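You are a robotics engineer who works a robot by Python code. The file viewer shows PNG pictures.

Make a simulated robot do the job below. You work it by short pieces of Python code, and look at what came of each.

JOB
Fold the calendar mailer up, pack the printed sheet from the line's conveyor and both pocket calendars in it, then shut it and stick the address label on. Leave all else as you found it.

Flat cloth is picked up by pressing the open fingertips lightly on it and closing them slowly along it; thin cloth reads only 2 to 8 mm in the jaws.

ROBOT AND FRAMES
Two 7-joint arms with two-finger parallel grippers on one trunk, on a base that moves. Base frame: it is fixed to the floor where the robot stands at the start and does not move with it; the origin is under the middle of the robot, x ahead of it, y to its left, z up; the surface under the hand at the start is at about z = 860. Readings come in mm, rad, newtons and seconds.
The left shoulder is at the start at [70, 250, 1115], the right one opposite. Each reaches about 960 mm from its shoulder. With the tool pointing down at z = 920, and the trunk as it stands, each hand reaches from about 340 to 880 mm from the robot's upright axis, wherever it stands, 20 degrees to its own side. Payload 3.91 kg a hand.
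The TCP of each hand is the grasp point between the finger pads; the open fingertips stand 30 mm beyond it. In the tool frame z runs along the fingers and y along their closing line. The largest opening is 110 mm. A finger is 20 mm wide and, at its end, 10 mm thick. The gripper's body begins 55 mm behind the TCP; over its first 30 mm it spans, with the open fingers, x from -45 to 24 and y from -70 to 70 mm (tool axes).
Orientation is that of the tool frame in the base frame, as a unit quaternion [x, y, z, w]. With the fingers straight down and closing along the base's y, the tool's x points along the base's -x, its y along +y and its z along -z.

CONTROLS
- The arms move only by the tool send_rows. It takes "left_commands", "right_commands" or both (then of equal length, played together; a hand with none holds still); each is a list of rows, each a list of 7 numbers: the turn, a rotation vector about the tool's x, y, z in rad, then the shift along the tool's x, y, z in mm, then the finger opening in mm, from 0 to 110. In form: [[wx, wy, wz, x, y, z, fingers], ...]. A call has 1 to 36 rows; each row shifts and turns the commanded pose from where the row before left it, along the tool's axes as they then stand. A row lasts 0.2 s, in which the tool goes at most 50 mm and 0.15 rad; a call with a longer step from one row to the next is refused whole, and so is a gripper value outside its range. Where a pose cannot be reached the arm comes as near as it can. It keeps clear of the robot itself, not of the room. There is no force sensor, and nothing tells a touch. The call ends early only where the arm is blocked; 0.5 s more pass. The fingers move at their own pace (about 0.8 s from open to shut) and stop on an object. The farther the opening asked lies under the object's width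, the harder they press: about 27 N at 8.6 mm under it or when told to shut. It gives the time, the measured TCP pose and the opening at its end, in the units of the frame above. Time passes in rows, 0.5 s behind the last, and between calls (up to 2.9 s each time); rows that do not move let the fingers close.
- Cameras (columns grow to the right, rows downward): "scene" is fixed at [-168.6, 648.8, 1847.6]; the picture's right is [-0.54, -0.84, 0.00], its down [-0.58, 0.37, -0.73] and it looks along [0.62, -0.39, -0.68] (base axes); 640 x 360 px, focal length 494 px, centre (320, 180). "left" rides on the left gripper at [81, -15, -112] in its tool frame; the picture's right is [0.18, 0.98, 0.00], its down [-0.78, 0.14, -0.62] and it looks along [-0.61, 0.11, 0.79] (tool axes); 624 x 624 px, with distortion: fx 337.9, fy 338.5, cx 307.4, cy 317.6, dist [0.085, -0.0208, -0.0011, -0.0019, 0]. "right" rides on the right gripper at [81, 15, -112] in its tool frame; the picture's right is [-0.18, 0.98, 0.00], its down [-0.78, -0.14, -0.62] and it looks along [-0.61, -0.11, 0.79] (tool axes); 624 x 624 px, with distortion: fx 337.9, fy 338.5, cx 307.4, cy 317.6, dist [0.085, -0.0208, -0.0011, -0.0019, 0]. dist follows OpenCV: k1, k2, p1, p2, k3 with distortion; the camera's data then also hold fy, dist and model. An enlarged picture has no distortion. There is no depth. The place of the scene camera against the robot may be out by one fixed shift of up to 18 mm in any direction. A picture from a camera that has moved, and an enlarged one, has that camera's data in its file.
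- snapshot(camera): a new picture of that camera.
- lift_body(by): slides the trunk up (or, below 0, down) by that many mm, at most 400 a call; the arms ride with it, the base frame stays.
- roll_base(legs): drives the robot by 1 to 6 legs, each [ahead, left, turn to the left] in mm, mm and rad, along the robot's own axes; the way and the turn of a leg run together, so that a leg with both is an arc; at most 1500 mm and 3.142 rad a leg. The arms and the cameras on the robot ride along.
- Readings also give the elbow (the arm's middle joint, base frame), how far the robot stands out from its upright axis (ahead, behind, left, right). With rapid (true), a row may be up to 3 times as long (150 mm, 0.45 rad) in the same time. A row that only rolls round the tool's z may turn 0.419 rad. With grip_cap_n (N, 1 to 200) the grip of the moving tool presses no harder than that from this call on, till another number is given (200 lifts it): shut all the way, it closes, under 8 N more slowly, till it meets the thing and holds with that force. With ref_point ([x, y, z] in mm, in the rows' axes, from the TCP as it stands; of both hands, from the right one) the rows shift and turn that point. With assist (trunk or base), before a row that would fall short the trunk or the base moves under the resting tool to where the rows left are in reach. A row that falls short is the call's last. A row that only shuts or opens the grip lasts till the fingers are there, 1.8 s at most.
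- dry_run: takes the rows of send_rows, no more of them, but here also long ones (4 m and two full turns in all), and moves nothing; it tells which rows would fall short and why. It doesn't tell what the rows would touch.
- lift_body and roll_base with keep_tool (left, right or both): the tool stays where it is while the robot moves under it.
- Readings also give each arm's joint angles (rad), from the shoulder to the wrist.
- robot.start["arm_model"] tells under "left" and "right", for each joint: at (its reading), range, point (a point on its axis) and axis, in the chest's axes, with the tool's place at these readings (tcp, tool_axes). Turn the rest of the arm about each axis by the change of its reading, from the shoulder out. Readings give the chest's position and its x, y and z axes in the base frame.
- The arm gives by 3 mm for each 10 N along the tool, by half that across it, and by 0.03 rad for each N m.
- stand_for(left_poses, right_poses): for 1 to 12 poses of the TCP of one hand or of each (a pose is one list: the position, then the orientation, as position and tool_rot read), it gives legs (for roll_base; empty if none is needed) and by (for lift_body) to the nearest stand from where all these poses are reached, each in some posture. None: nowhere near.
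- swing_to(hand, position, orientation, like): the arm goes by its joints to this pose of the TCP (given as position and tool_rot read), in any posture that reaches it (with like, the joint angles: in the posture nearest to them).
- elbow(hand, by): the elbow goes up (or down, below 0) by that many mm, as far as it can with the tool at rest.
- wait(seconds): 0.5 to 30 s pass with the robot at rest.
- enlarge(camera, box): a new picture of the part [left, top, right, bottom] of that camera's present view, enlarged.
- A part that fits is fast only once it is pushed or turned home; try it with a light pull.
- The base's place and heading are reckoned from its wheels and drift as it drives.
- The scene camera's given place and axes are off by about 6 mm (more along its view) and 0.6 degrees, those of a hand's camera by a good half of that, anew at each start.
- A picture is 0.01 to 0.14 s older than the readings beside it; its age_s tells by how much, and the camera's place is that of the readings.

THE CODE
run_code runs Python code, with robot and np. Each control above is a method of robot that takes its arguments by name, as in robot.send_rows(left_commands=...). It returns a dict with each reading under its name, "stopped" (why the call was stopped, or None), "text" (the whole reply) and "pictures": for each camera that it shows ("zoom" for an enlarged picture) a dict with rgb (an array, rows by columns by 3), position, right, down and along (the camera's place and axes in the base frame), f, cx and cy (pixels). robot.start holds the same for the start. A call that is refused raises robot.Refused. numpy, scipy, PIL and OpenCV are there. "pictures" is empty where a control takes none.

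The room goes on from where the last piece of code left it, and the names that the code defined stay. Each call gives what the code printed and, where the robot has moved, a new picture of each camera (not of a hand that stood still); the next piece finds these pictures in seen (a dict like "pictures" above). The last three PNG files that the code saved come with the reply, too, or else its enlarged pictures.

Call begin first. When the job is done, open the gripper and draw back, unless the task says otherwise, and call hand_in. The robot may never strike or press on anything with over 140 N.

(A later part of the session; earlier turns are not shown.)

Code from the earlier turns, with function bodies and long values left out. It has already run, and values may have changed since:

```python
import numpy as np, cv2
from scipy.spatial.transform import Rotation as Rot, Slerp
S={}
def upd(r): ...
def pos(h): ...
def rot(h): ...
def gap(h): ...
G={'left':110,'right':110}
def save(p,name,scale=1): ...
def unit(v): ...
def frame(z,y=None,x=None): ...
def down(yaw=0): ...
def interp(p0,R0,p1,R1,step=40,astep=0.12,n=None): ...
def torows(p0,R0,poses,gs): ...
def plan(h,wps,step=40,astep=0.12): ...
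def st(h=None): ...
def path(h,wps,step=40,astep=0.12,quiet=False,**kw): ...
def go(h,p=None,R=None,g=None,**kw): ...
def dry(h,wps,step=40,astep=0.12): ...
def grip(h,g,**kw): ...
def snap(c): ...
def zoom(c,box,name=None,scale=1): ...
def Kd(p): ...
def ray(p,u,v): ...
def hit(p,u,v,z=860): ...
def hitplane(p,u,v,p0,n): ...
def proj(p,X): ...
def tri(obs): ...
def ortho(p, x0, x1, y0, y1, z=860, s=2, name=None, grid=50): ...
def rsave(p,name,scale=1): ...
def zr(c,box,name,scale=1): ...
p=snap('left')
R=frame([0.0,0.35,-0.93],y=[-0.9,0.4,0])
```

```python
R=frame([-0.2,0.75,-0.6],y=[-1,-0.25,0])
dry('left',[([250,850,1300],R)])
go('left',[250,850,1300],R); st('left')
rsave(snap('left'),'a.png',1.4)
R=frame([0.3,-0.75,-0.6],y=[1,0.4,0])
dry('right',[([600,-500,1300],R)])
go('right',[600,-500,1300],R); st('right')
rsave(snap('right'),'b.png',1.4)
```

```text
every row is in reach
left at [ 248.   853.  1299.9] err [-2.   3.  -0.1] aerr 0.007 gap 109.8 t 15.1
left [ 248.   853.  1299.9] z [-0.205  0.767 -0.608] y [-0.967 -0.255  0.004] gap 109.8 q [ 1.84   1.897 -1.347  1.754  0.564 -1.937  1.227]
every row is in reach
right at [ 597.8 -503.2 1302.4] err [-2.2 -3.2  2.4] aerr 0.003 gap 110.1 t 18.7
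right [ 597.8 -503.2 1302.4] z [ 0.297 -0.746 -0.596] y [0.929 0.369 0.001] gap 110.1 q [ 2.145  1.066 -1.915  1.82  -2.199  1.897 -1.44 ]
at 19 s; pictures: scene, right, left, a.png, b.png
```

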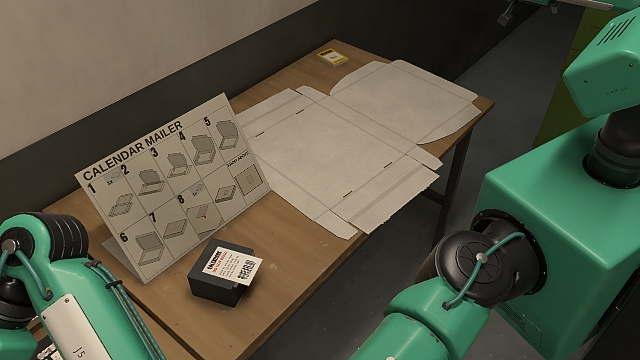

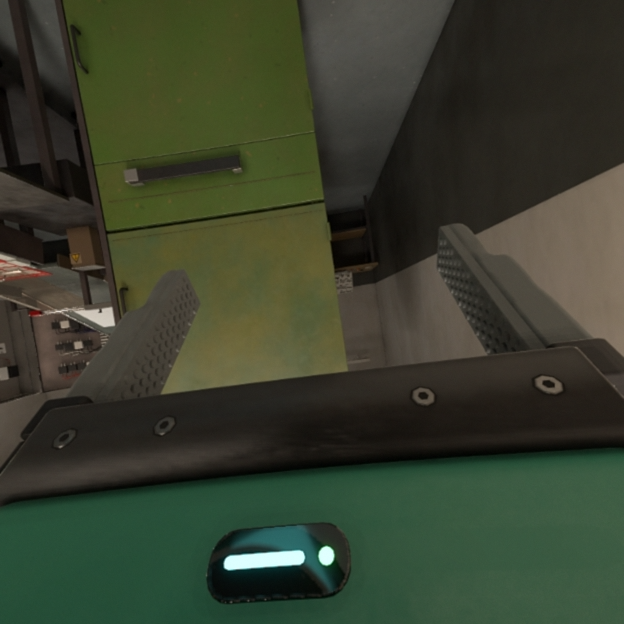

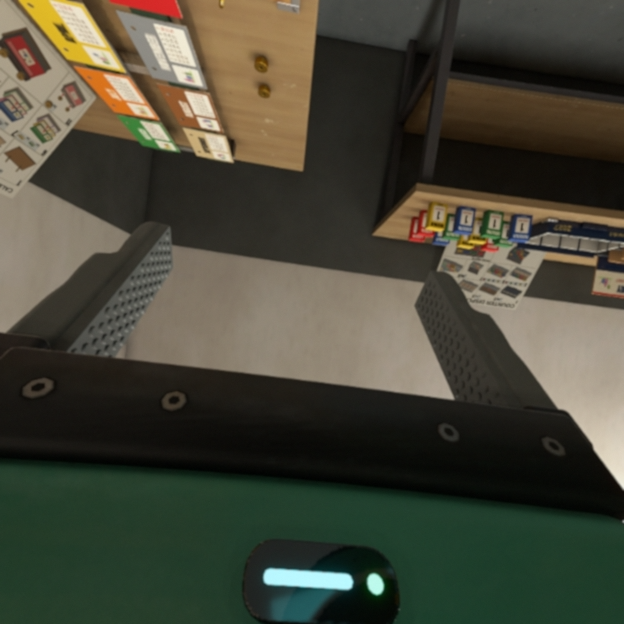

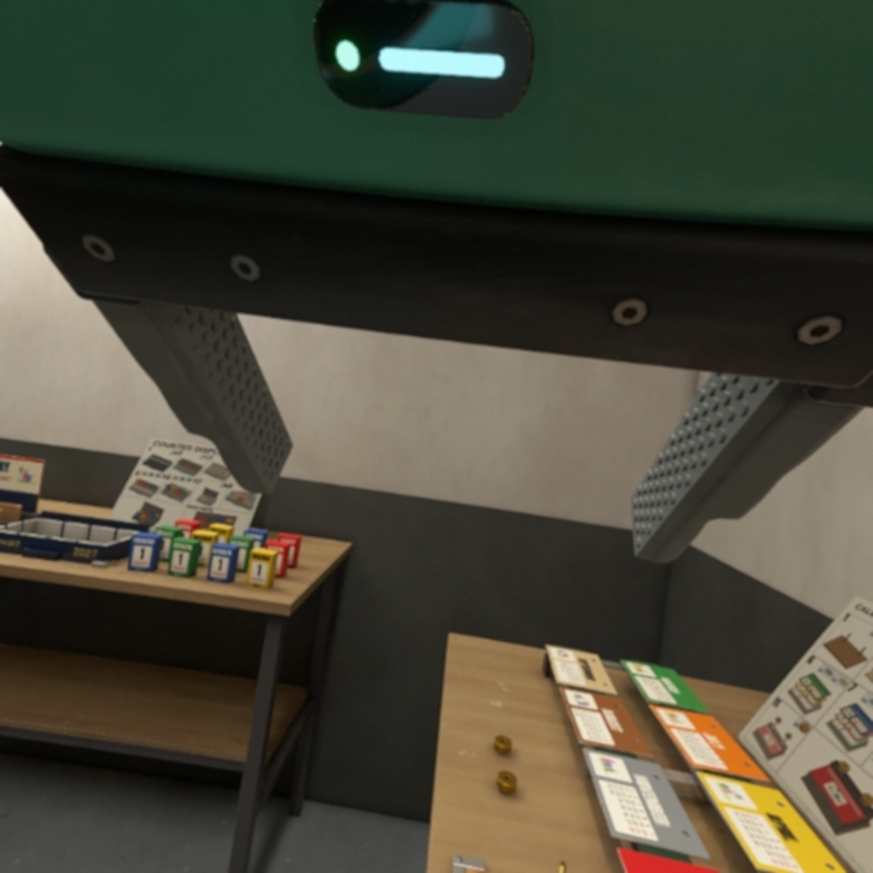

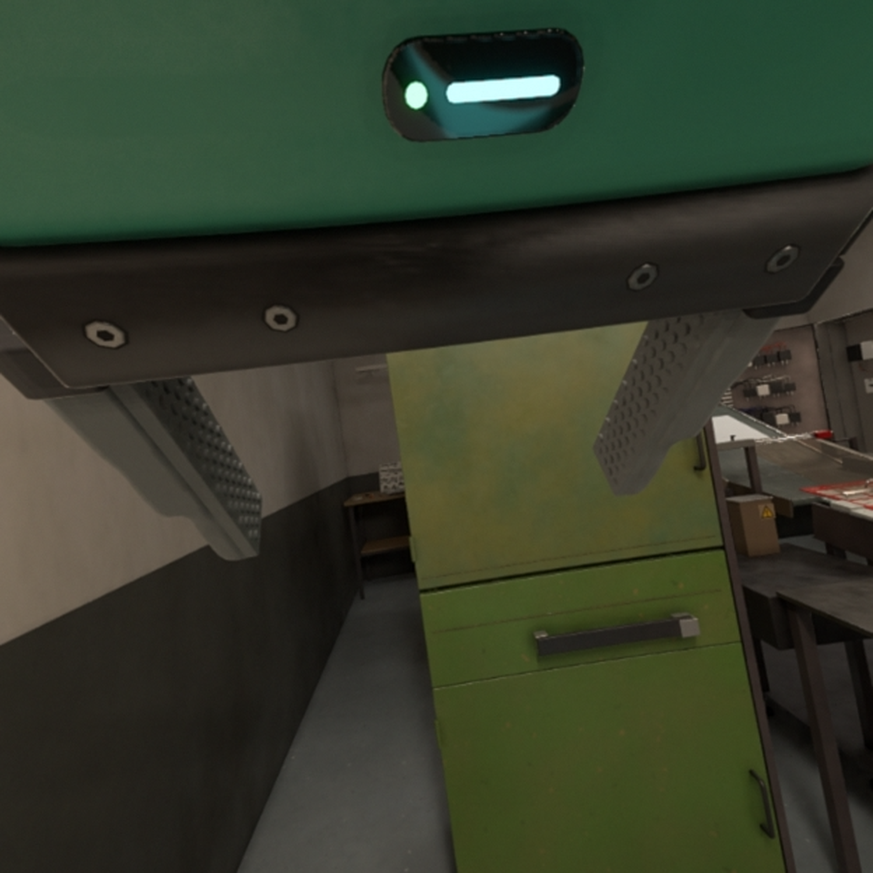

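```python
R=frame([-0.4,-0.65,-0.65],y=[1,-0.6,0])
dry('right',[([200,-650,1350],R)])
go('right',[200,-650,1350],R); st('right')
rsave(snap('right'),'b.png',1.4)
R=frame([-0.75,0.3,-0.6],y=[-0.35,-1,0])
dry('left',[([-100,750,1300],R)])
```

```text
right hand would fall short: row 1 (row 1: joint 3, 6 at its end (1 is at the shoulder); short by 283.0 mm and 0.628 rad; another posture of the arm reaches the last pose; with assist the robot looks for a place from which the rows are in reach)
right at [ 464.8 -555.  1315.2] err [264.8  95.  -34.8] aerr 0.618 gap 110.1 t 20.0
right [ 464.8 -555.  1315.2] z [ 0.059 -0.784 -0.618] y [0.998 0.069 0.007] gap 110.1 q [ 2.789  1.161 -2.545  2.018 -1.962  2.016 -1.199]
left hand would fall short: row 1 (row 1: joint 2, 6 at its end (1 is at the shoulder); short by 49.0 mm and 0.122 rad; another posture of the arm reaches the last pose; with assist the robot looks for a place from which the rows are in reach)
at 20 s; pictures: scene, right, b.png
```

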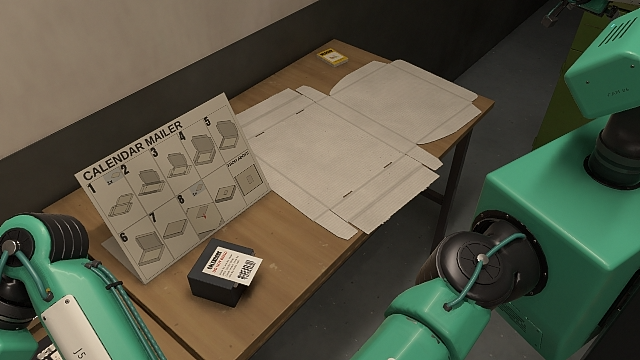

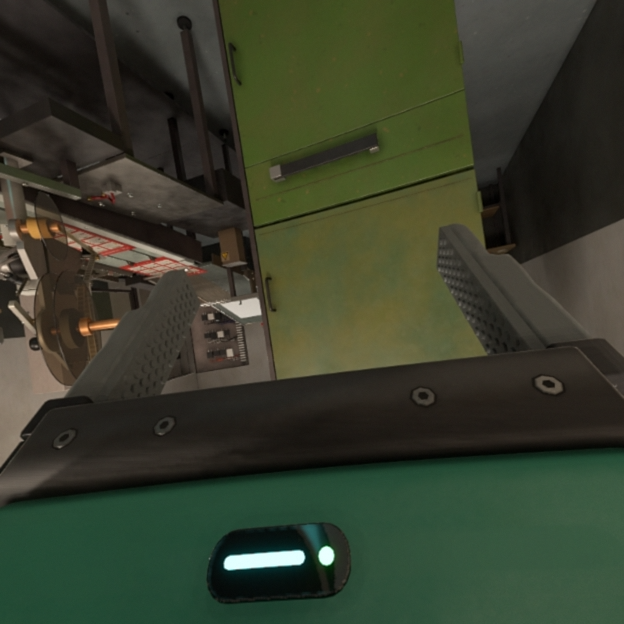

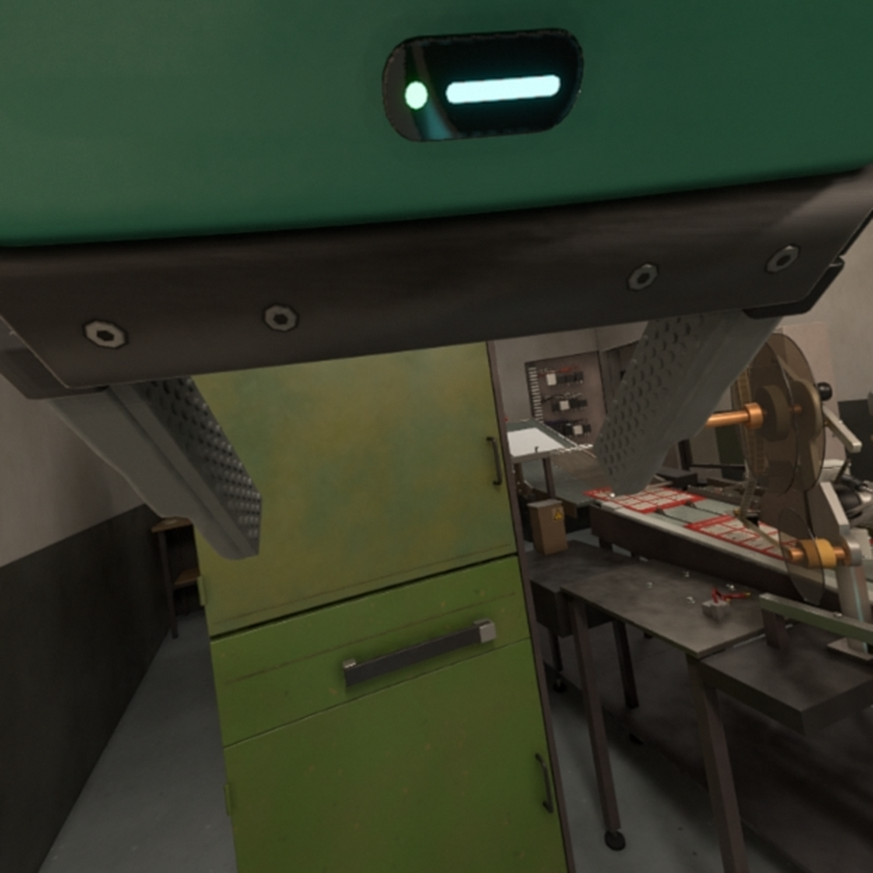

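```python
zr('right',[20,170,270,330],'a.png',1.6)
zr('right',[50,200,210,300],'b.png',1.6)
pR1=snap('right')
for uv in [(100,240),(160,268),(184,22),(222,8),(462,40)]:
    print(uv,ray(pR1,*uv),hit(pR1,*uv,z=0),hit(pR1,*uv,z=900))
```

```text
(100, 240) (array([ 470.1, -414.9, 1320.7]), array([-0.502, -0.822, -0.268])) [-1998.23  -4460.923     0.   ] [ -316.17  -1703.733   900.   ]
(160, 268) (array([ 470.1, -414.9, 1320.7]), array([-0.403, -0.894, -0.198])) [-2222.992 -6391.434     0.   ] [ -387.766 -2318.684   900.   ]
(184, 22) (array([ 470.1, -414.9, 1320.7]), array([-0.193, -0.731, -0.655])) [   80.588 -1888.609     0.   ] [ 346.024 -884.34   900.   ]
(222, 8) (array([ 470.1, -414.9, 1320.7]), array([-0.11 , -0.733, -0.671])) [  252.982 -1856.699     0.   ] [ 400.939 -874.175  900.   ]
(462, 40) (array([ 470.1, -414.9, 1320.7]), array([ 0.376, -0.756, -0.536])) [ 1398.611 -2279.263     0.   ] [  765.871 -1008.78    900.   ]
at 20 s; pictures: a.png, b.png
```

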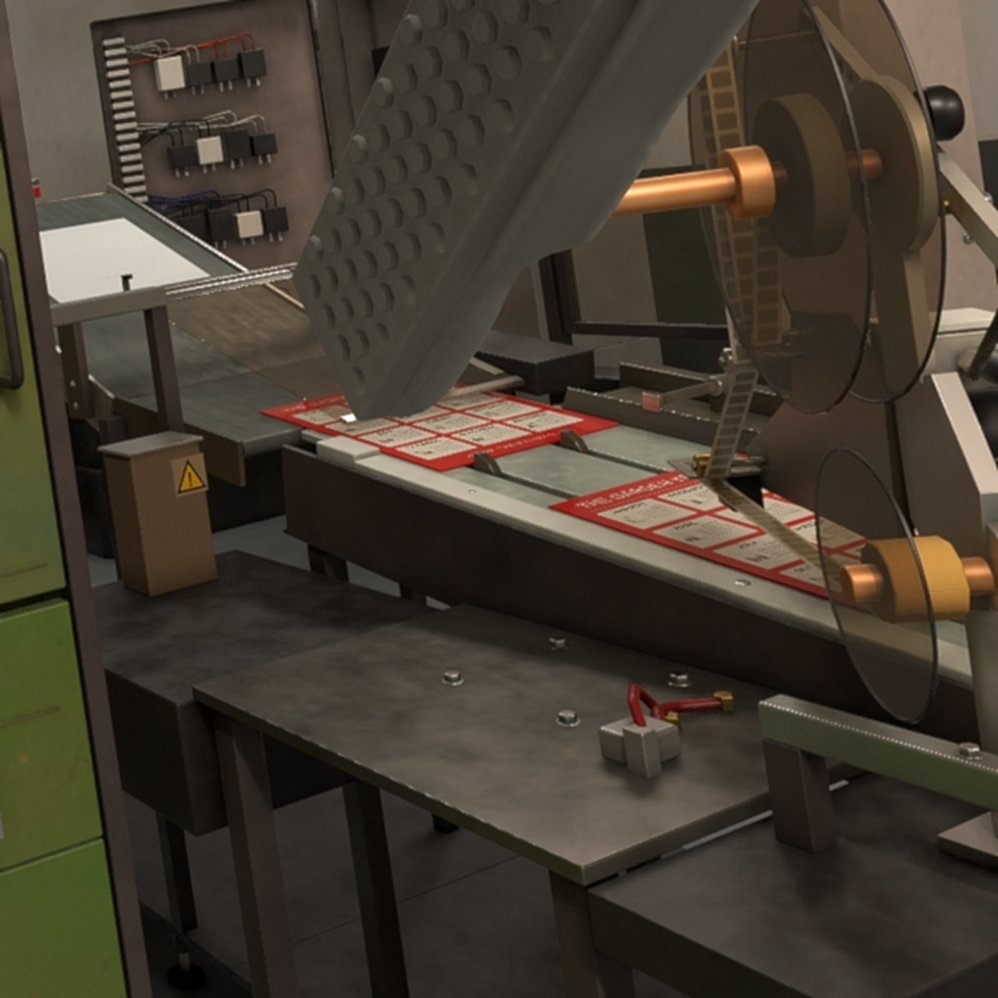

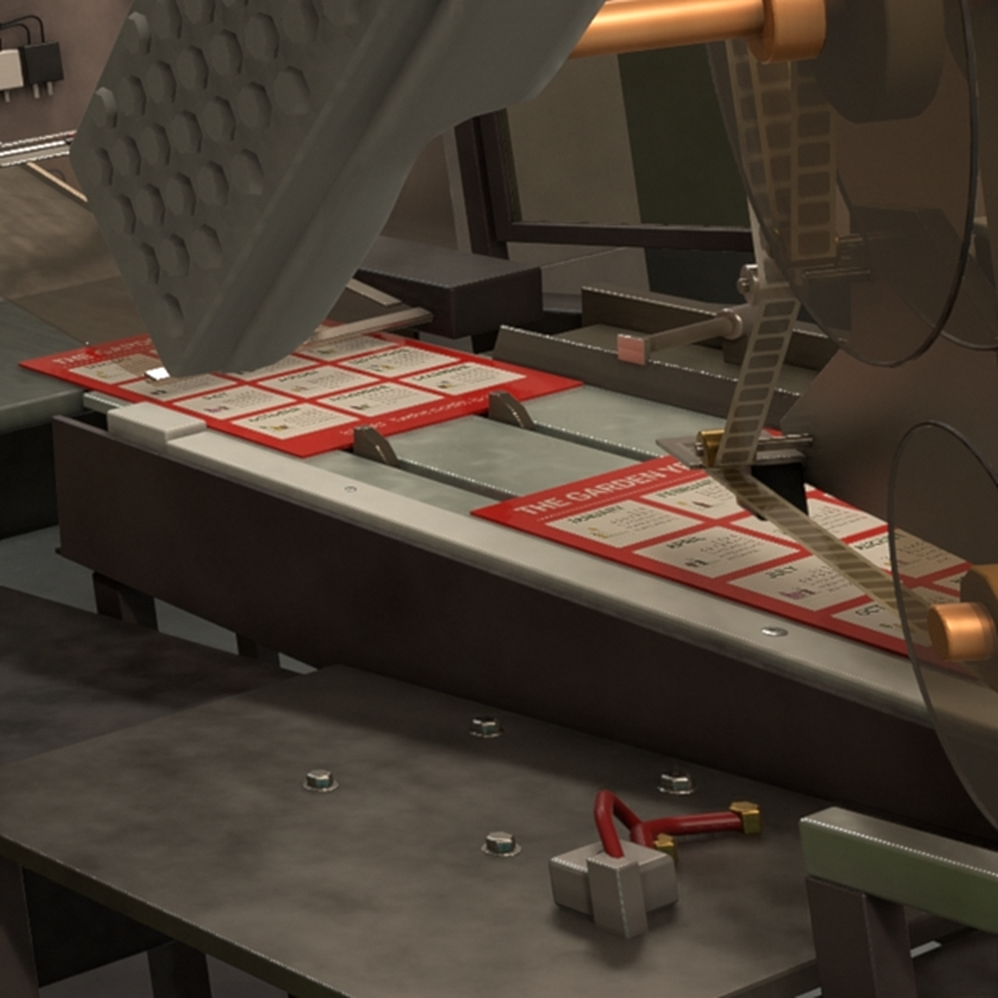

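```python
sc=seen['scene']
print('cab corner',hit(sc,535,138,0),hit(sc,580,128,0))
print('table leg',hit(sc,436,257,0))
lib2=r'''
def ok(h,wps):
    p0,R0=pos(h),rot(h); poses=[]
    for w in wps:
        p=np.array(w[0],float) if w[0] is not None else p0
        R=w[1] if len(w)>1 and w[1] is not None else R0
        poses.append((p,R)); p0,R0=p,R
    rows=torows(pos(h),rot(h),poses,[G[h]]*len(poses))
    r=robot.dry_run(**{h+'_commands':rows[:36]})
    if 'every row is in reach' in r['text']: return True
    print('DRY:',r['text']); return False
class NoReach(Exception): pass
def spath(h,wps,**kw):
    if not ok(h,wps): raise NoReach()
    return path(h,wps,**kw)
def sgo(h,p=None,R=None,g=None,**kw):
    return spath(h,[(p,R,g)],**kw)
def swing(h,p,R,like=None):
    kw={} if like is None else {'like':[float(x) for x in like]}
    r=upd(robot.swing_to(hand=h,position=[float(x) for x in p],orientation=[float(x) for x in R.as_quat()],**kw)); st(h); return r
def rsave(p,name,scale=1):
    save(p['rgb'][::-1,::-1].copy(),name,scale)
def zr(c,box,name,scale=1):
    p=zoom(c,box); rsave(p,name,scale); return p
def base(): return np.array(S['robot x, y, heading'],float)
def roll(legs,**kw):
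    r=upd(robot.roll_base(legs=[[float(x) for x in l] for l in legs],**kw)); print('base',base(),'t',S['clock']); return r
def B(p):
    b=base(); return Rot.from_euler('z',b[2]).apply(np.array(p,float))+np.array([b[0],b[1],0])
def BR(R): return Rot.from_euler('z',base()[2])*R
'''
open('lib2.py','w').write(lib2); exec(lib2)
Rl=frame([0.75,0,-0.66],y=[0,1,0])
sgo('right',[520,-250,1350],Rl)
sgo('left',[520,250,1350],Rl)
st(); print(S['stands out'])
```

```text
cab corner [ 1114.093 -1702.153     0.   ] [ 1031.813 -2015.922     0.   ]
table leg [ 759.192 -587.273   -0.   ]
right at [ 519.1 -248.  1350.3] err [-0.9  2.   0.3] aerr 0.007 gap 110.1 t 23.0
left at [ 521.7  248.1 1346.4] err [ 1.7 -1.9 -3.6] aerr 0.007 gap 109.8 t 27.6
left [ 521.7  248.1 1346.4] z [ 0.751  0.004 -0.66 ] y [0.001 1.    0.007] gap 109.8 q [ 1.908  1.021 -1.264  2.248  1.279 -1.628  1.173]
right [ 518.8 -248.4 1350.5] z [ 0.752 -0.01  -0.659] y [ 0.009  1.    -0.005] gap 110.1 q [ 2.512  1.012 -1.948  2.248 -1.731  1.311 -1.892]
[551.0, 290.0, 656.0, 655.0]
at 28 s; pictures: scene, right, left
```

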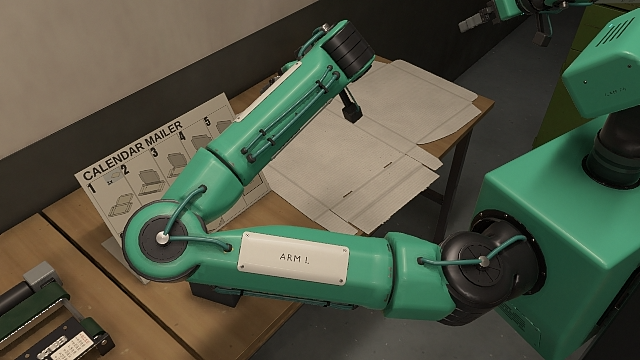

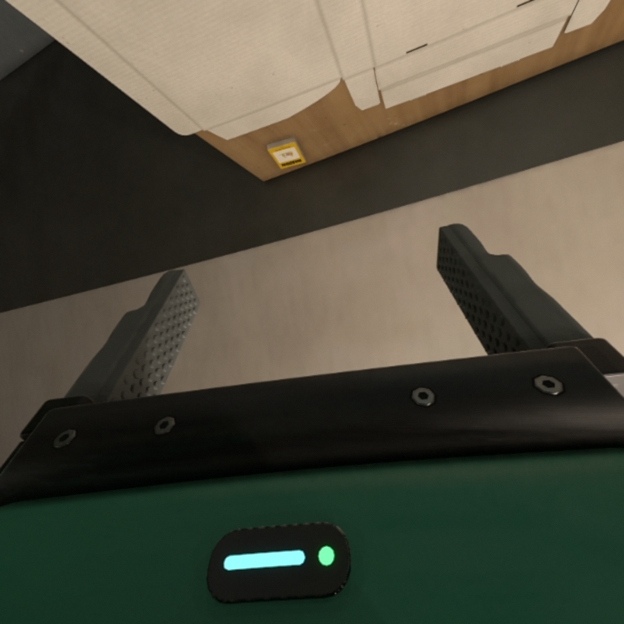

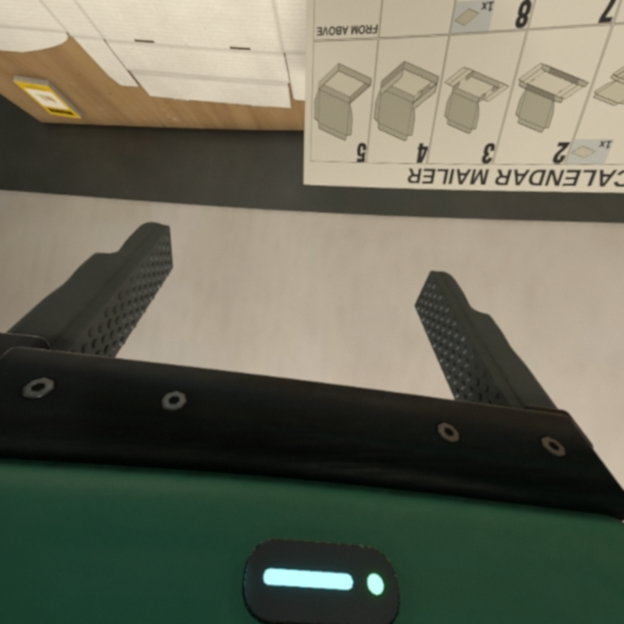

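```python
zr('right',[255,125,320,185],'a.png',1)
upd(robot.lift_body(by=100)); print(S['left_elbow'],S['right_elbow'])
roll([[-100,0,0],[0,0,-1.9]])
pa=snap('right'); pb=snap('left')
rsave(pa,'b.png',1.4); rsave(pb,'c.png',1.4)
```

```text
[280.7, 580.3, 1445.4] [207.7, -581.8, 1545.6]
STOPPED: stopped in leg 1: the robot was blocked (the scanner: something stands in the base's way); the commanded pose is now the measured one
base [-80.1    -0.7    -0.002] t 33.9
at 34 s; pictures: scene, right, left, a.png, b.png, c.png
```

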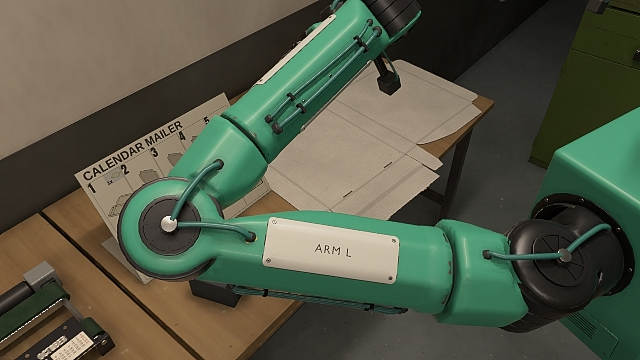

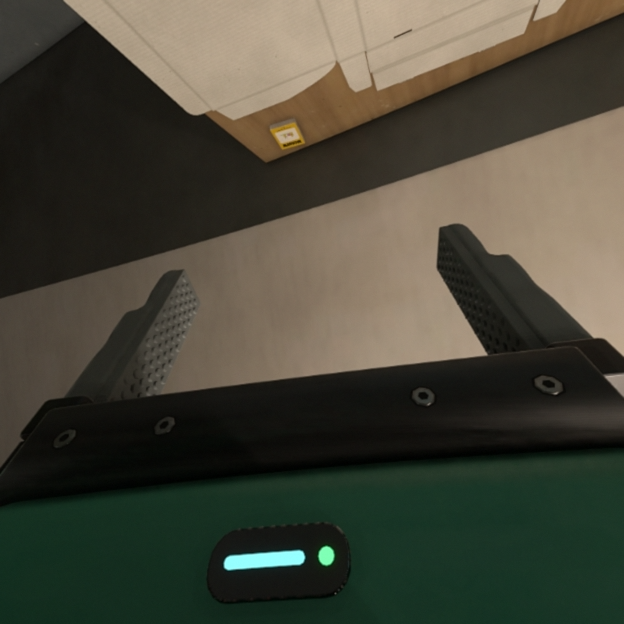

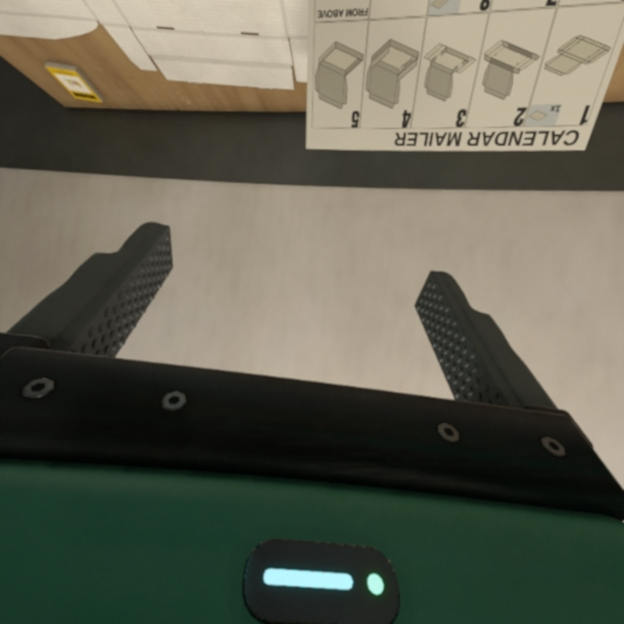

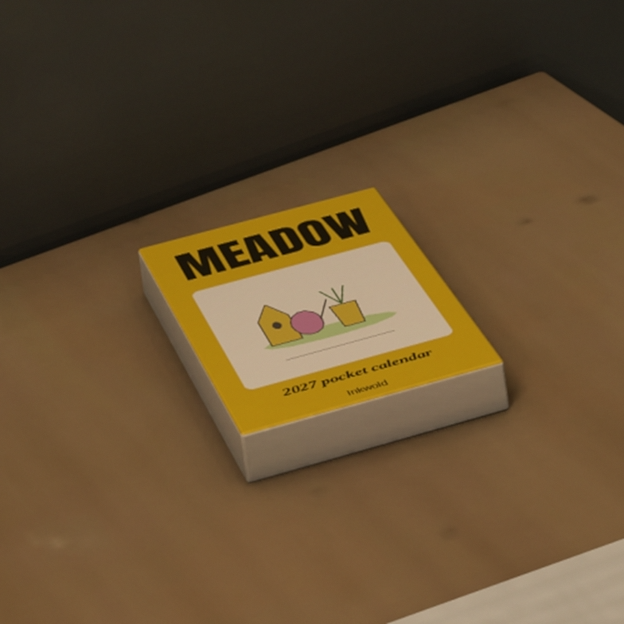

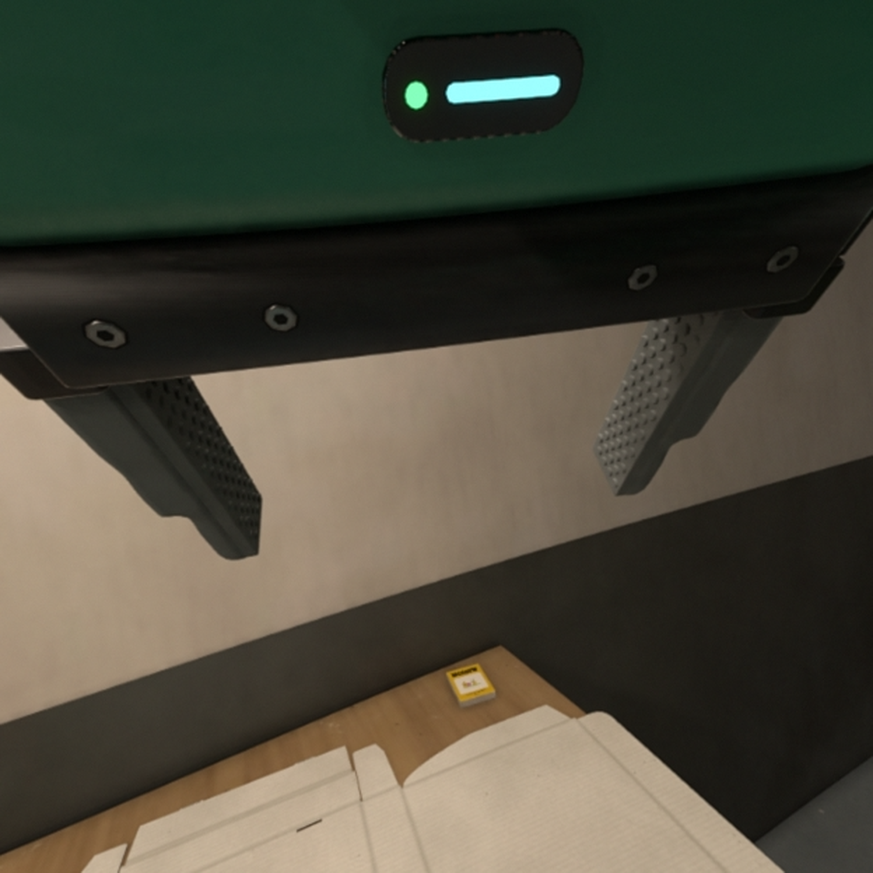

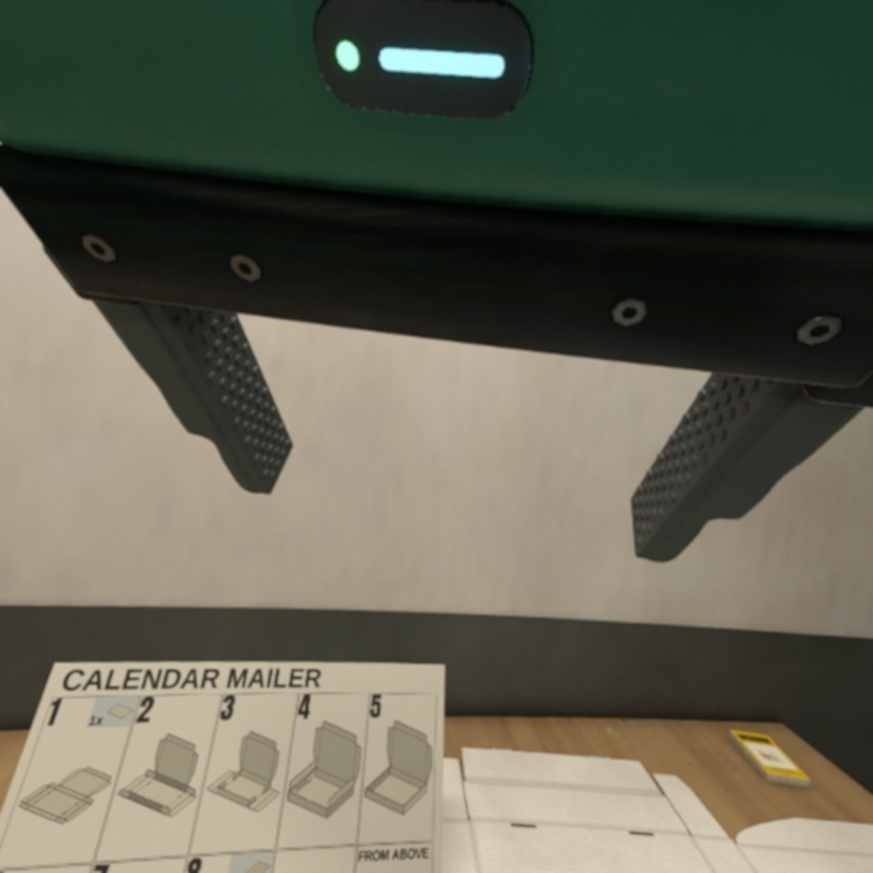

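```python
roll([[80,0,0]])
R=frame([-0.45,-0.45,-0.75],y=[1,-1,0])
try:
    swing('right',[330,-600,1450],R)
except robot.Refused as e: print(e)
pa=snap('right'); rsave(pa,'b.png',1.4); print(S['stands out'],S['right_elbow'])
```

```text
base [-2.7    2.     0.006] t 35.7
it found no way there; nothing moved
[551.0, 290.0, 656.0, 656.0] [211.1, -578.9, 1545.4]
at 36 s; pictures: scene, right, left, b.png
```

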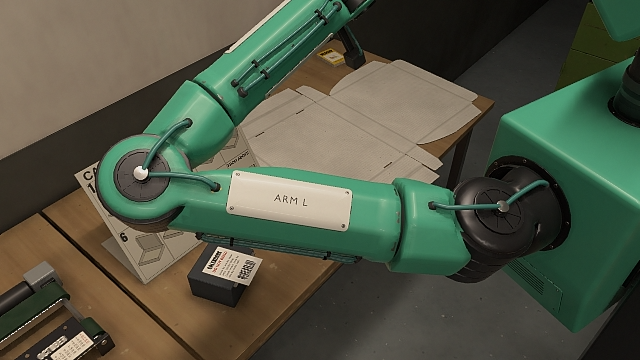

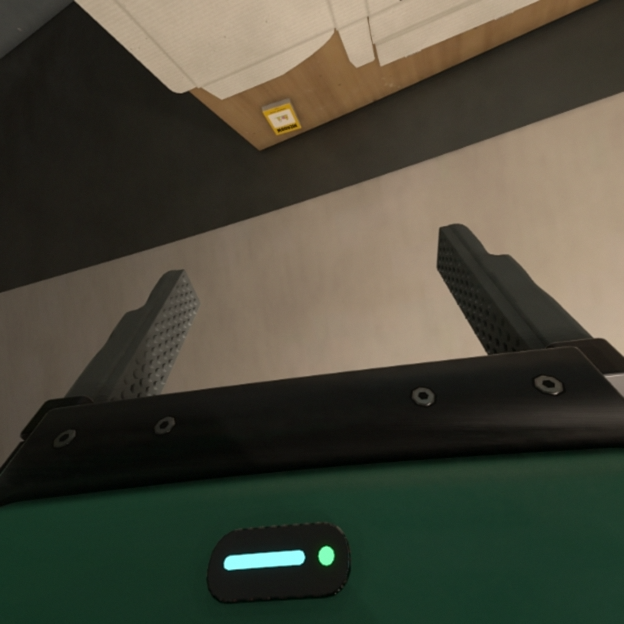

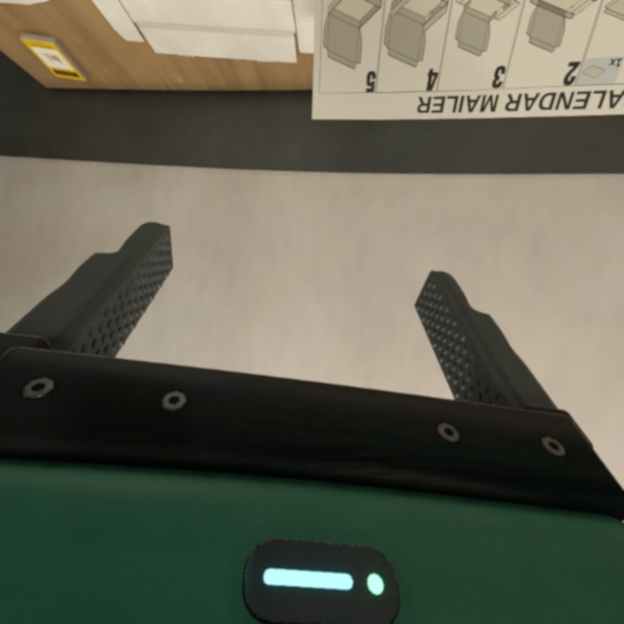

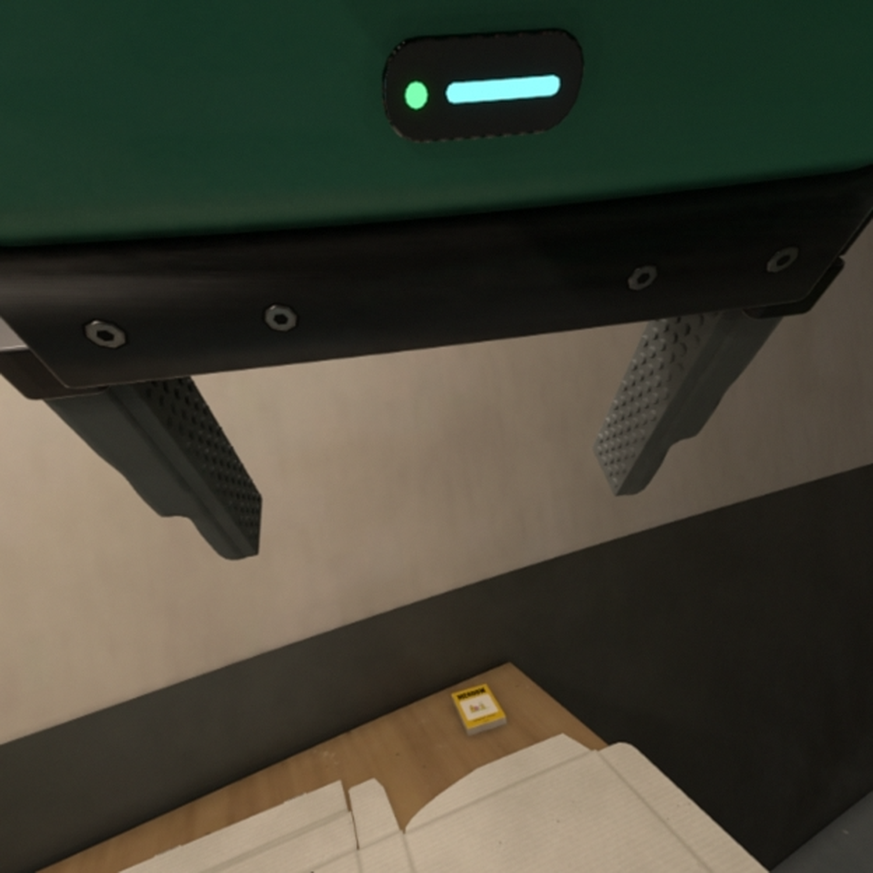

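```python
lib3=r'''
from scipy.optimize import least_squares
AM=robot.start['arm_model']
def _rod(a,t):
    K=np.array([[0,-a[2],a[1]],[a[2],0,-a[0]],[-a[1],a[0],0]])
    return np.eye(3)+np.sin(t)*K+(1-np.cos(t))*K@K
_AX={h:[unit(a) for a in AM[h]['axis']] for h in AM}
_PT={h:np.array(AM[h]['point']) for h in AM}
def fkc(h,q,full=False):
    m=AM[h]; R=np.eye(3); t=np.zeros(3); pts=[]; axs=[]
    for i in range(7):
        pts.append(R@_PT[h][i]+t); axs.append(R@_AX[h][i])
        Ri=_rod(_AX[h][i],q[i]-m['at'][i]); ti=_PT[h][i]-Ri@_PT[h][i]
        t=R@ti+t; R=R@Ri
    p=R@np.array(m['tcp'])+t; Rt=R@np.array(m['tool_axes']).T
    return (p,Rt,np.array(pts),np.array(axs)) if full else (p,Rt)
def chest():
    return np.array(S['chest position'],float), np.array(S['chest axes'],float).T
def mkchest(x,y,th,z):
    return np.array([x,y,z],float), Rot.from_euler('z',th).as_matrix()
def fk(h,q,ch=None):
    c,C=ch or chest(); p,R,pts,_=fkc(h,q,True)
    return C@p+c, Rot.from_matrix(C@R), pts@C.T+c
def qnow(h): return np.array(S[h+'_joint angles'],float)
def ik1(h,p,R,q0,ch=None,it=60,mar=0.04,center=0.0):
    c,C=ch or chest(); pc=C.T@(np.array(p,float)-c); Rc=C.T@R.as_matrix()
    rg=np.array(AM[h]['range']); lo=rg[:,0]+mar; hi=rg[:,1]-mar; q=np.clip(np.array(q0,float),lo,hi)
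    mid=(lo+hi)/2; half=(hi-lo)/2
    for k in range(it):
        pp,RR,pts,axs=fkc(h,q,True)
        e=np.r_[(pc-pp)/300,Rot.from_matrix(Rc@RR.T).as_rotvec()]
        if np.linalg.norm(e)<1e-3 and (center==0 or k>it//2): break
        J=np.r_[np.cross(axs,pp-pts).T/300,axs.T]
        free=np.ones(7)
        for _ in range(3):
            Jf=J*free
            Ji=Jf.T@np.linalg.inv(Jf@Jf.T+1e-3*np.eye(6))
            dq=Ji@e
            if center and k<it*0.7:
                g=-((q-mid)/half)**3*center*free
                dq=dq+g-Ji@(Jf@g)
            blk=((q<=lo+1e-6)&(dq<0))|((q>=hi-1e-6)&(dq>0))
            if not blk.any(): break
            free[blk]=0
        n=np.abs(dq).max()
        if n>0.3: dq*=0.3/n
        q=np.clip(q+dq,lo,hi)
    pp,RR=fkc(h,q)
    return q,np.linalg.norm(pc-pp),Rot.from_matrix(Rc@RR.T).magnitude()
def margin(h,q):
    rg=np.array(AM[h]['range']); return float(np.minimum(q-rg[:,0],rg[:,1]-q).min())
def iks(h,p,R,n=20,ch=None,show=True):
    rg=np.array(AM[h]['range']); out=[]; rs=np.random.RandomState(1)
    for i in range(n):
        q0=qnow(h) if i==0 else rs.uniform(rg[:,0],rg[:,1])
        q,e,a=ik1(h,p,R,q0,ch,center=0.3)
        if e<2 and a<0.01 and all(np.abs(q-o).max()>0.3 for o in out): out.append(q)
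    out.sort(key=lambda q:-margin(h,q))
    if show:
        for q in out: print(np.round(q,2),'m %.2f'%margin(h,q),'elbow',np.round(fk(h,q,ch)[2][3]),'wrist',np.round(fk(h,q,ch)[2][5]))
    return out
'''
open('lib3.py','w').write(lib3); exec(lib3)
for h in ['left','right']:
    p,R,pts=fk(h,qnow(h)); print(p-pos(h),(R.inv()*rot(h)).magnitude(),pts[3],S[h+'_elbow'])
for p,R in [([330,-600,1450],frame([-0.45,-0.45,-0.75],y=[1,-1,0])),([330,-700,1200],frame([-0.45,-0.45,-0.75],y=[1,-1,0])),([330,-750,1300],frame([-0.6,-0.6,-0.5],y=[-1,1,0])),([330,-750,1300],frame([-0.8,-0.4,-0.3],y=[0,0,1]))]:
    print(p); iks('right',p,R)
```

```text
[-5.149 -0.454  4.054] 0.0038726925335072285 [ 276.893  581.931 1448.925] [278.9, 584.6, 1448.9]
[-5.098 -1.229  2.174] 0.00443429162553216 [ 210.365 -580.06  1544.412] [211.1, -578.9, 1545.4]
[330, -600, 1450]
[ 1.47 -0.03  0.8   1.86 -2.03 -1.69  0.36] m 0.32 elbow [ 470. -252. 1338.] wrist [ 417. -513. 1595.]
[ 0.12  2.45 -0.22  1.86  1.93 -1.85  2.38] m 0.12 elbow [  54. -510. 1669.] wrist [ 417. -513. 1595.]
[ 2.39 -0.29  1.82  1.86  0.16  1.05 -1.95] m 0.11 elbow [ 340. -154. 1645.] wrist [ 417. -513. 1595.]
[ 0.12  2.46 -0.23  1.86 -1.2   1.84 -0.77] m 0.11 elbow [  55. -507. 1672.] wrist [ 417. -513. 1595.]
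[330, -700, 1200]
[-0.11  2.09 -0.44  1.83 -1.58  1.5  -0.6 ] m 0.47 elbow [ 111. -601. 1554.] wrist [ 417. -613. 1345.]
[-0.07  2.05 -0.44  1.83  1.52 -1.56  2.54] m 0.45 elbow [ 101. -610. 1539.] wrist [ 417. -613. 1345.]
[ 1.16  0.    1.25  1.83 -1.64 -1.39  0.62] m 0.40 elbow [ 440. -268. 1211.] wrist [ 417. -613. 1345.]
[ 2.18  0.15  2.16  1.83 -0.04  0.56 -1.53] m 0.40 elbow [ 399. -328. 1581.] wrist [ 417. -613. 1345.]
[ 1.86 -0.    1.88  1.83  0.74  0.7  -2.15] m 0.40 elbow [ 456. -267. 1472.] wrist [ 417. -613. 1345.]
[ 2.54  0.47  2.45  1.83  2.2  -0.81  2.31] m 0.11 elbow [ 284. -442. 1645.] wrist [ 417. -613. 1345.]
[330, -750, 1300]
[ 2.14  0.1   2.03  1.7  -0.34  0.73  1.77] m 0.51 elbow [ 409. -309. 1570.] wrist [ 446. -634. 1396.]
[ 1.03  0.18  0.97  1.7  -1.71 -1.44 -2.51] m 0.49 elbow [ 412. -339. 1175.] wrist [ 446. -634. 1396.]
[1.27 0.06 1.2  1.7  1.18 1.16 0.71] m 0.46 elbow [ 453. -292. 1255.] wrist [ 446. -634. 1396.]
[ 1.62 -0.01  1.53  1.7   0.73  0.85  0.97] m 0.39 elbow [ 470. -265. 1384.] wrist [ 446. -634. 1396.]
[-0.21  2.23 -0.4   1.7   1.49 -1.7  -0.74] m 0.31 elbow [ 140. -571. 1596.] wrist [ 446. -634. 1396.]
[ 2.38  0.26  2.27  1.7   2.3  -0.9  -1.01] m 0.30 elbow [ 342. -369. 1634.] wrist [ 446. -634. 1396.]
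[-0.28  2.34 -0.45  1.7  -1.55  1.58  2.41] m 0.23 elbow [ 164. -545. 1620.] wrist [ 446. -634. 1396.]
[330, -750, 1300]
[ 1.27  0.12  1.26  1.49  0.78  1.31 -0.43] m 0.52 elbow [ 450. -316. 1256.] wrist [ 491. -669. 1360.]
[ 1.58  0.08  1.59  1.49  0.33  1.13 -0.13] m 0.48 elbow [ 468. -300. 1369.] wrist [ 491. -669. 1360.]
[ 0.91  0.32  0.85  1.49 -1.89 -1.69  2.48] m 0.32 elbow [ 374. -391. 1145.] wrist [ 491. -669. 1360.]
[ 2.27  0.38  2.36  1.49  2.31 -1.34 -2.45] m 0.21 elbow [ 360. -411. 1591.] wrist [ 491. -669. 1360.]
[-0.57  2.39 -0.41  1.49 -1.34  1.77  0.91] m 0.18 elbow [ 242. -529. 1596.] wrist [ 491. -669. 1360.]
[ 0.78  0.45  0.7   1.49  1.44  1.87 -0.7 ] m 0.13 elbow [ 330. -435. 1123.] wrist [ 491. -669. 1360.]
[-0.51  2.27 -0.31  1.49  1.67 -1.9  -2.21] m 0.11 elbow [ 211. -560. 1577.] wrist [ 491. -669. 1360.]
at 36 s; pictures: none, as the robot has not moved
```

```python
R=frame([-0.45,-0.35,-0.8],y=[0.8,-1,0])
swing('right',[380,-680,1300],R,like=[2.18,0.15,2.16,1.83,-0.04,0.56,-1.53])
pa=snap('right'); rsave(pa,'b.png',1.6); print(S['stands out'],S['right_elbow'])
```

```text
Traceback (most recent call last):
  File "code16", line 3, in <module>
    swing('right',[380,-680,1300],R,like=[2.18,0.15,2.16,1.83,-0.04,0.56,-1.53])
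    ~~~~~^^^^^^^^^^^^^^^^^^^^^^^^^^^^^^^^^^^^^^^^^^^^^^^^^^^^^^^^^^^^^^^^^^^^^^^
Refused: it found no way there; nothing moved
at 36 s; pictures: scene
```

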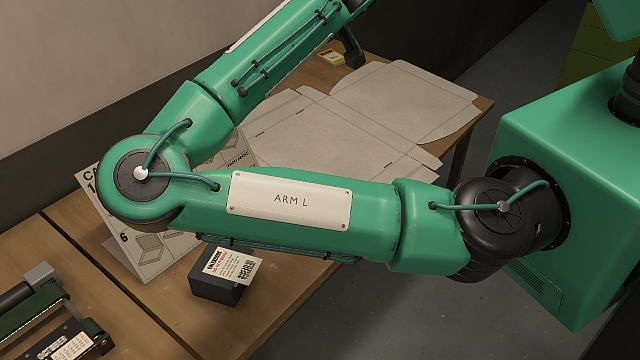

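```python
lib4=r'''
def jshow(h,q1,n=6,q0=None):
    q0=qnow(h) if q0 is None else np.array(q0)
    for i in range(n+1):
        q=q0+(np.array(q1)-q0)*i/n; p,R,pts=fk(h,q)
        print(i,'tcp',np.round(p),'z',np.round(R.apply([0,0,1]),2),'elbow',np.round(pts[3]),'wrist',np.round(pts[5]))
def jgo(h,q1,n=3):
    q0=qnow(h)
    for i in range(1,n+1):
        q=q0+(np.array(q1)-q0)*i/n; p,R,pts=fk(h,q)
        upd(robot.swing_to(hand=h,position=[float(x) for x in p],orientation=[float(x) for x in R.as_quat()],like=[float(x) for x in q]))
    st(h)
'''
open('lib4.py','w').write(lib4); exec(lib4)
R=frame([-0.45,-0.35,-0.8],y=[0.8,-1,0])
q,e,a=ik1('right',[380,-680,1300],R,[2.18,0.15,2.16,1.83,-0.04,0.56,-1.53]); print(q,e,a,qnow('right'))
jshow('right',q)
iks('right',[380,-680,1300],R,n=40);
R2=frame([-0.45,-0.35,-0.8],y=[-0.8,1,0])
iks('right',[380,-680,1300],R2,n=40);
```

```text
[ 2.335  0.092  2.135  1.679 -0.007  0.923 -1.535] 0.00104853822713303 1.8496724921739778e-06 [ 2.515  1.014 -1.95   2.253 -1.731  1.311 -1.89 ]
0 tcp [ 514. -248. 1453.] z [ 0.76 -0.   -0.66] elbow [ 210. -580. 1544.] wrist [ 371. -248. 1578.]
1 tcp [ 371. -101. 1660.] z [ 0.77  0.52 -0.37] elbow [ 234. -541. 1587.] wrist [ 225. -200. 1731.]
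2 tcp [ 105.  -81. 1773.] z [ 0.34  0.93 -0.11] elbow [ 256. -502. 1616.] wrist [  40. -259. 1795.]
3 tcp [-130. -247. 1765.] z [-0.35  0.94 -0.03] elbow [ 279. -462. 1634.] wrist [ -64. -425. 1770.]
4 tcp [-168. -526. 1651.] z [-0.87  0.47 -0.17] elbow [ 307. -419. 1641.] wrist [  -4. -616. 1683.]
5 tcp [  43. -729. 1477.] z [-0.87 -0.12 -0.48] elbow [ 338. -367. 1640.] wrist [ 209. -706. 1568.]
6 tcp [ 380. -680. 1300.] z [-0.46 -0.36 -0.81] elbow [ 364. -303. 1632.] wrist [ 467. -612. 1455.]
[ 1.39  0.02  1.14  1.68 -1.87 -1.57  0.74] m 0.42 elbow [ 465. -276. 1300.] wrist [ 467. -612. 1455.]
[ 2.15 -0.    1.94  1.68  0.34  0.96 -1.81] m 0.40 elbow [ 409. -268. 1578.] wrist [ 467. -612. 1455.]
[-0.15  2.21 -0.25  1.68  1.82 -1.64  2.48] m 0.36 elbow [ 125. -575. 1594.] wrist [ 467. -612. 1455.]
[ 1.65 -0.06  1.42  1.68  1.01  1.31 -2.28] m 0.34 elbow [ 470. -246. 1398.] wrist [ 467. -612. 1455.]
[ 1.93 -0.06  1.71  1.68  0.67  1.08 -2.06] m 0.34 elbow [ 446. -246. 1504.] wrist [ 467. -612. 1455.]
[-0.18  2.27 -0.29  1.68 -1.27  1.57 -0.68] m 0.29 elbow [ 135. -560. 1611.] wrist [ 467. -612. 1455.]
[ 1.42  0.01  1.18  1.68 -1.9  -1.54 -2.39] m 0.41 elbow [ 467. -270. 1312.] wrist [ 467. -612. 1455.]
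[ 1.6  -0.05  1.37  1.68  1.06  1.35  0.84] m 0.35 elbow [ 471. -249. 1380.] wrist [ 467. -612. 1455.]
[-0.13  2.17 -0.22  1.68  1.78 -1.68 -0.65] m 0.32 elbow [ 120. -584. 1581.] wrist [ 467. -612. 1455.]
[-0.22  2.36 -0.35  1.68 -1.19  1.48  2.43] m 0.21 elbow [ 150. -538. 1632.] wrist [ 467. -612. 1455.]
[ 2.62  0.34  2.44  1.68  2.54 -1.04 -1.08] m 0.12 elbow [ 270. -395. 1681.] wrist [ 467. -612. 1455.]
at 36 s; pictures: none, as the robot has not moved
```

```python
q1=[-0.18,2.27,-0.29,1.68,-1.27,1.57,-0.68]
jshow('right',q1,8)
```

```text
0 tcp [ 514. -248. 1453.] z [ 0.76 -0.   -0.66] elbow [ 210. -580. 1544.] wrist [ 371. -248. 1578.]
1 tcp [ 533. -295. 1387.] z [ 0.61  0.07 -0.79] elbow [ 216. -611. 1461.] wrist [ 418. -310. 1537.]
2 tcp [ 532. -365. 1314.] z [ 0.45  0.12 -0.88] elbow [ 183. -634. 1396.] wrist [ 445. -387. 1482.]
3 tcp [ 502. -447. 1247.] z [ 0.3   0.12 -0.95] elbow [ 125. -647. 1366.] wrist [ 445. -470. 1427.]
4 tcp [ 449. -533. 1203.] z [ 0.15  0.08 -0.99] elbow [  65. -651. 1377.] wrist [ 421. -548. 1390.]
5 tcp [ 388. -610. 1195.] z [-0.02  0.   -1.  ] elbow [  24. -644. 1424.] wrist [ 391. -610. 1385.]
6 tcp [ 345. -666. 1223.] z [-0.18 -0.1  -0.98] elbow [  19. -626. 1494.] wrist [ 379. -646. 1408.]
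7 tcp [ 341. -691. 1267.] z [-0.33 -0.23 -0.91] elbow [  58. -598. 1563.] wrist [ 404. -648. 1441.]
8 tcp [ 381. -680. 1299.] z [-0.46 -0.36 -0.82] elbow [ 135. -560. 1610.] wrist [ 467. -612. 1454.]
at 36 s; pictures: none, as the robot has not moved
```

```python
jgo('right',q1,3)
pa=snap('right'); rsave(pa,'b.png',1.6); print(S['stands out'],S['right_elbow'])
```

```text
right [ 377.5 -683.7 1289.2] z [-0.455 -0.356 -0.816] y [ 0.624 -0.781 -0.007] gap 110.1 q [-0.157  2.255 -0.304  1.686 -1.285  1.576 -0.682]
[551.0, 290.0, 654.0, 751.0] [126.2, -562.7, 1598.6]
at 44 s; pictures: scene, right, b.png
```

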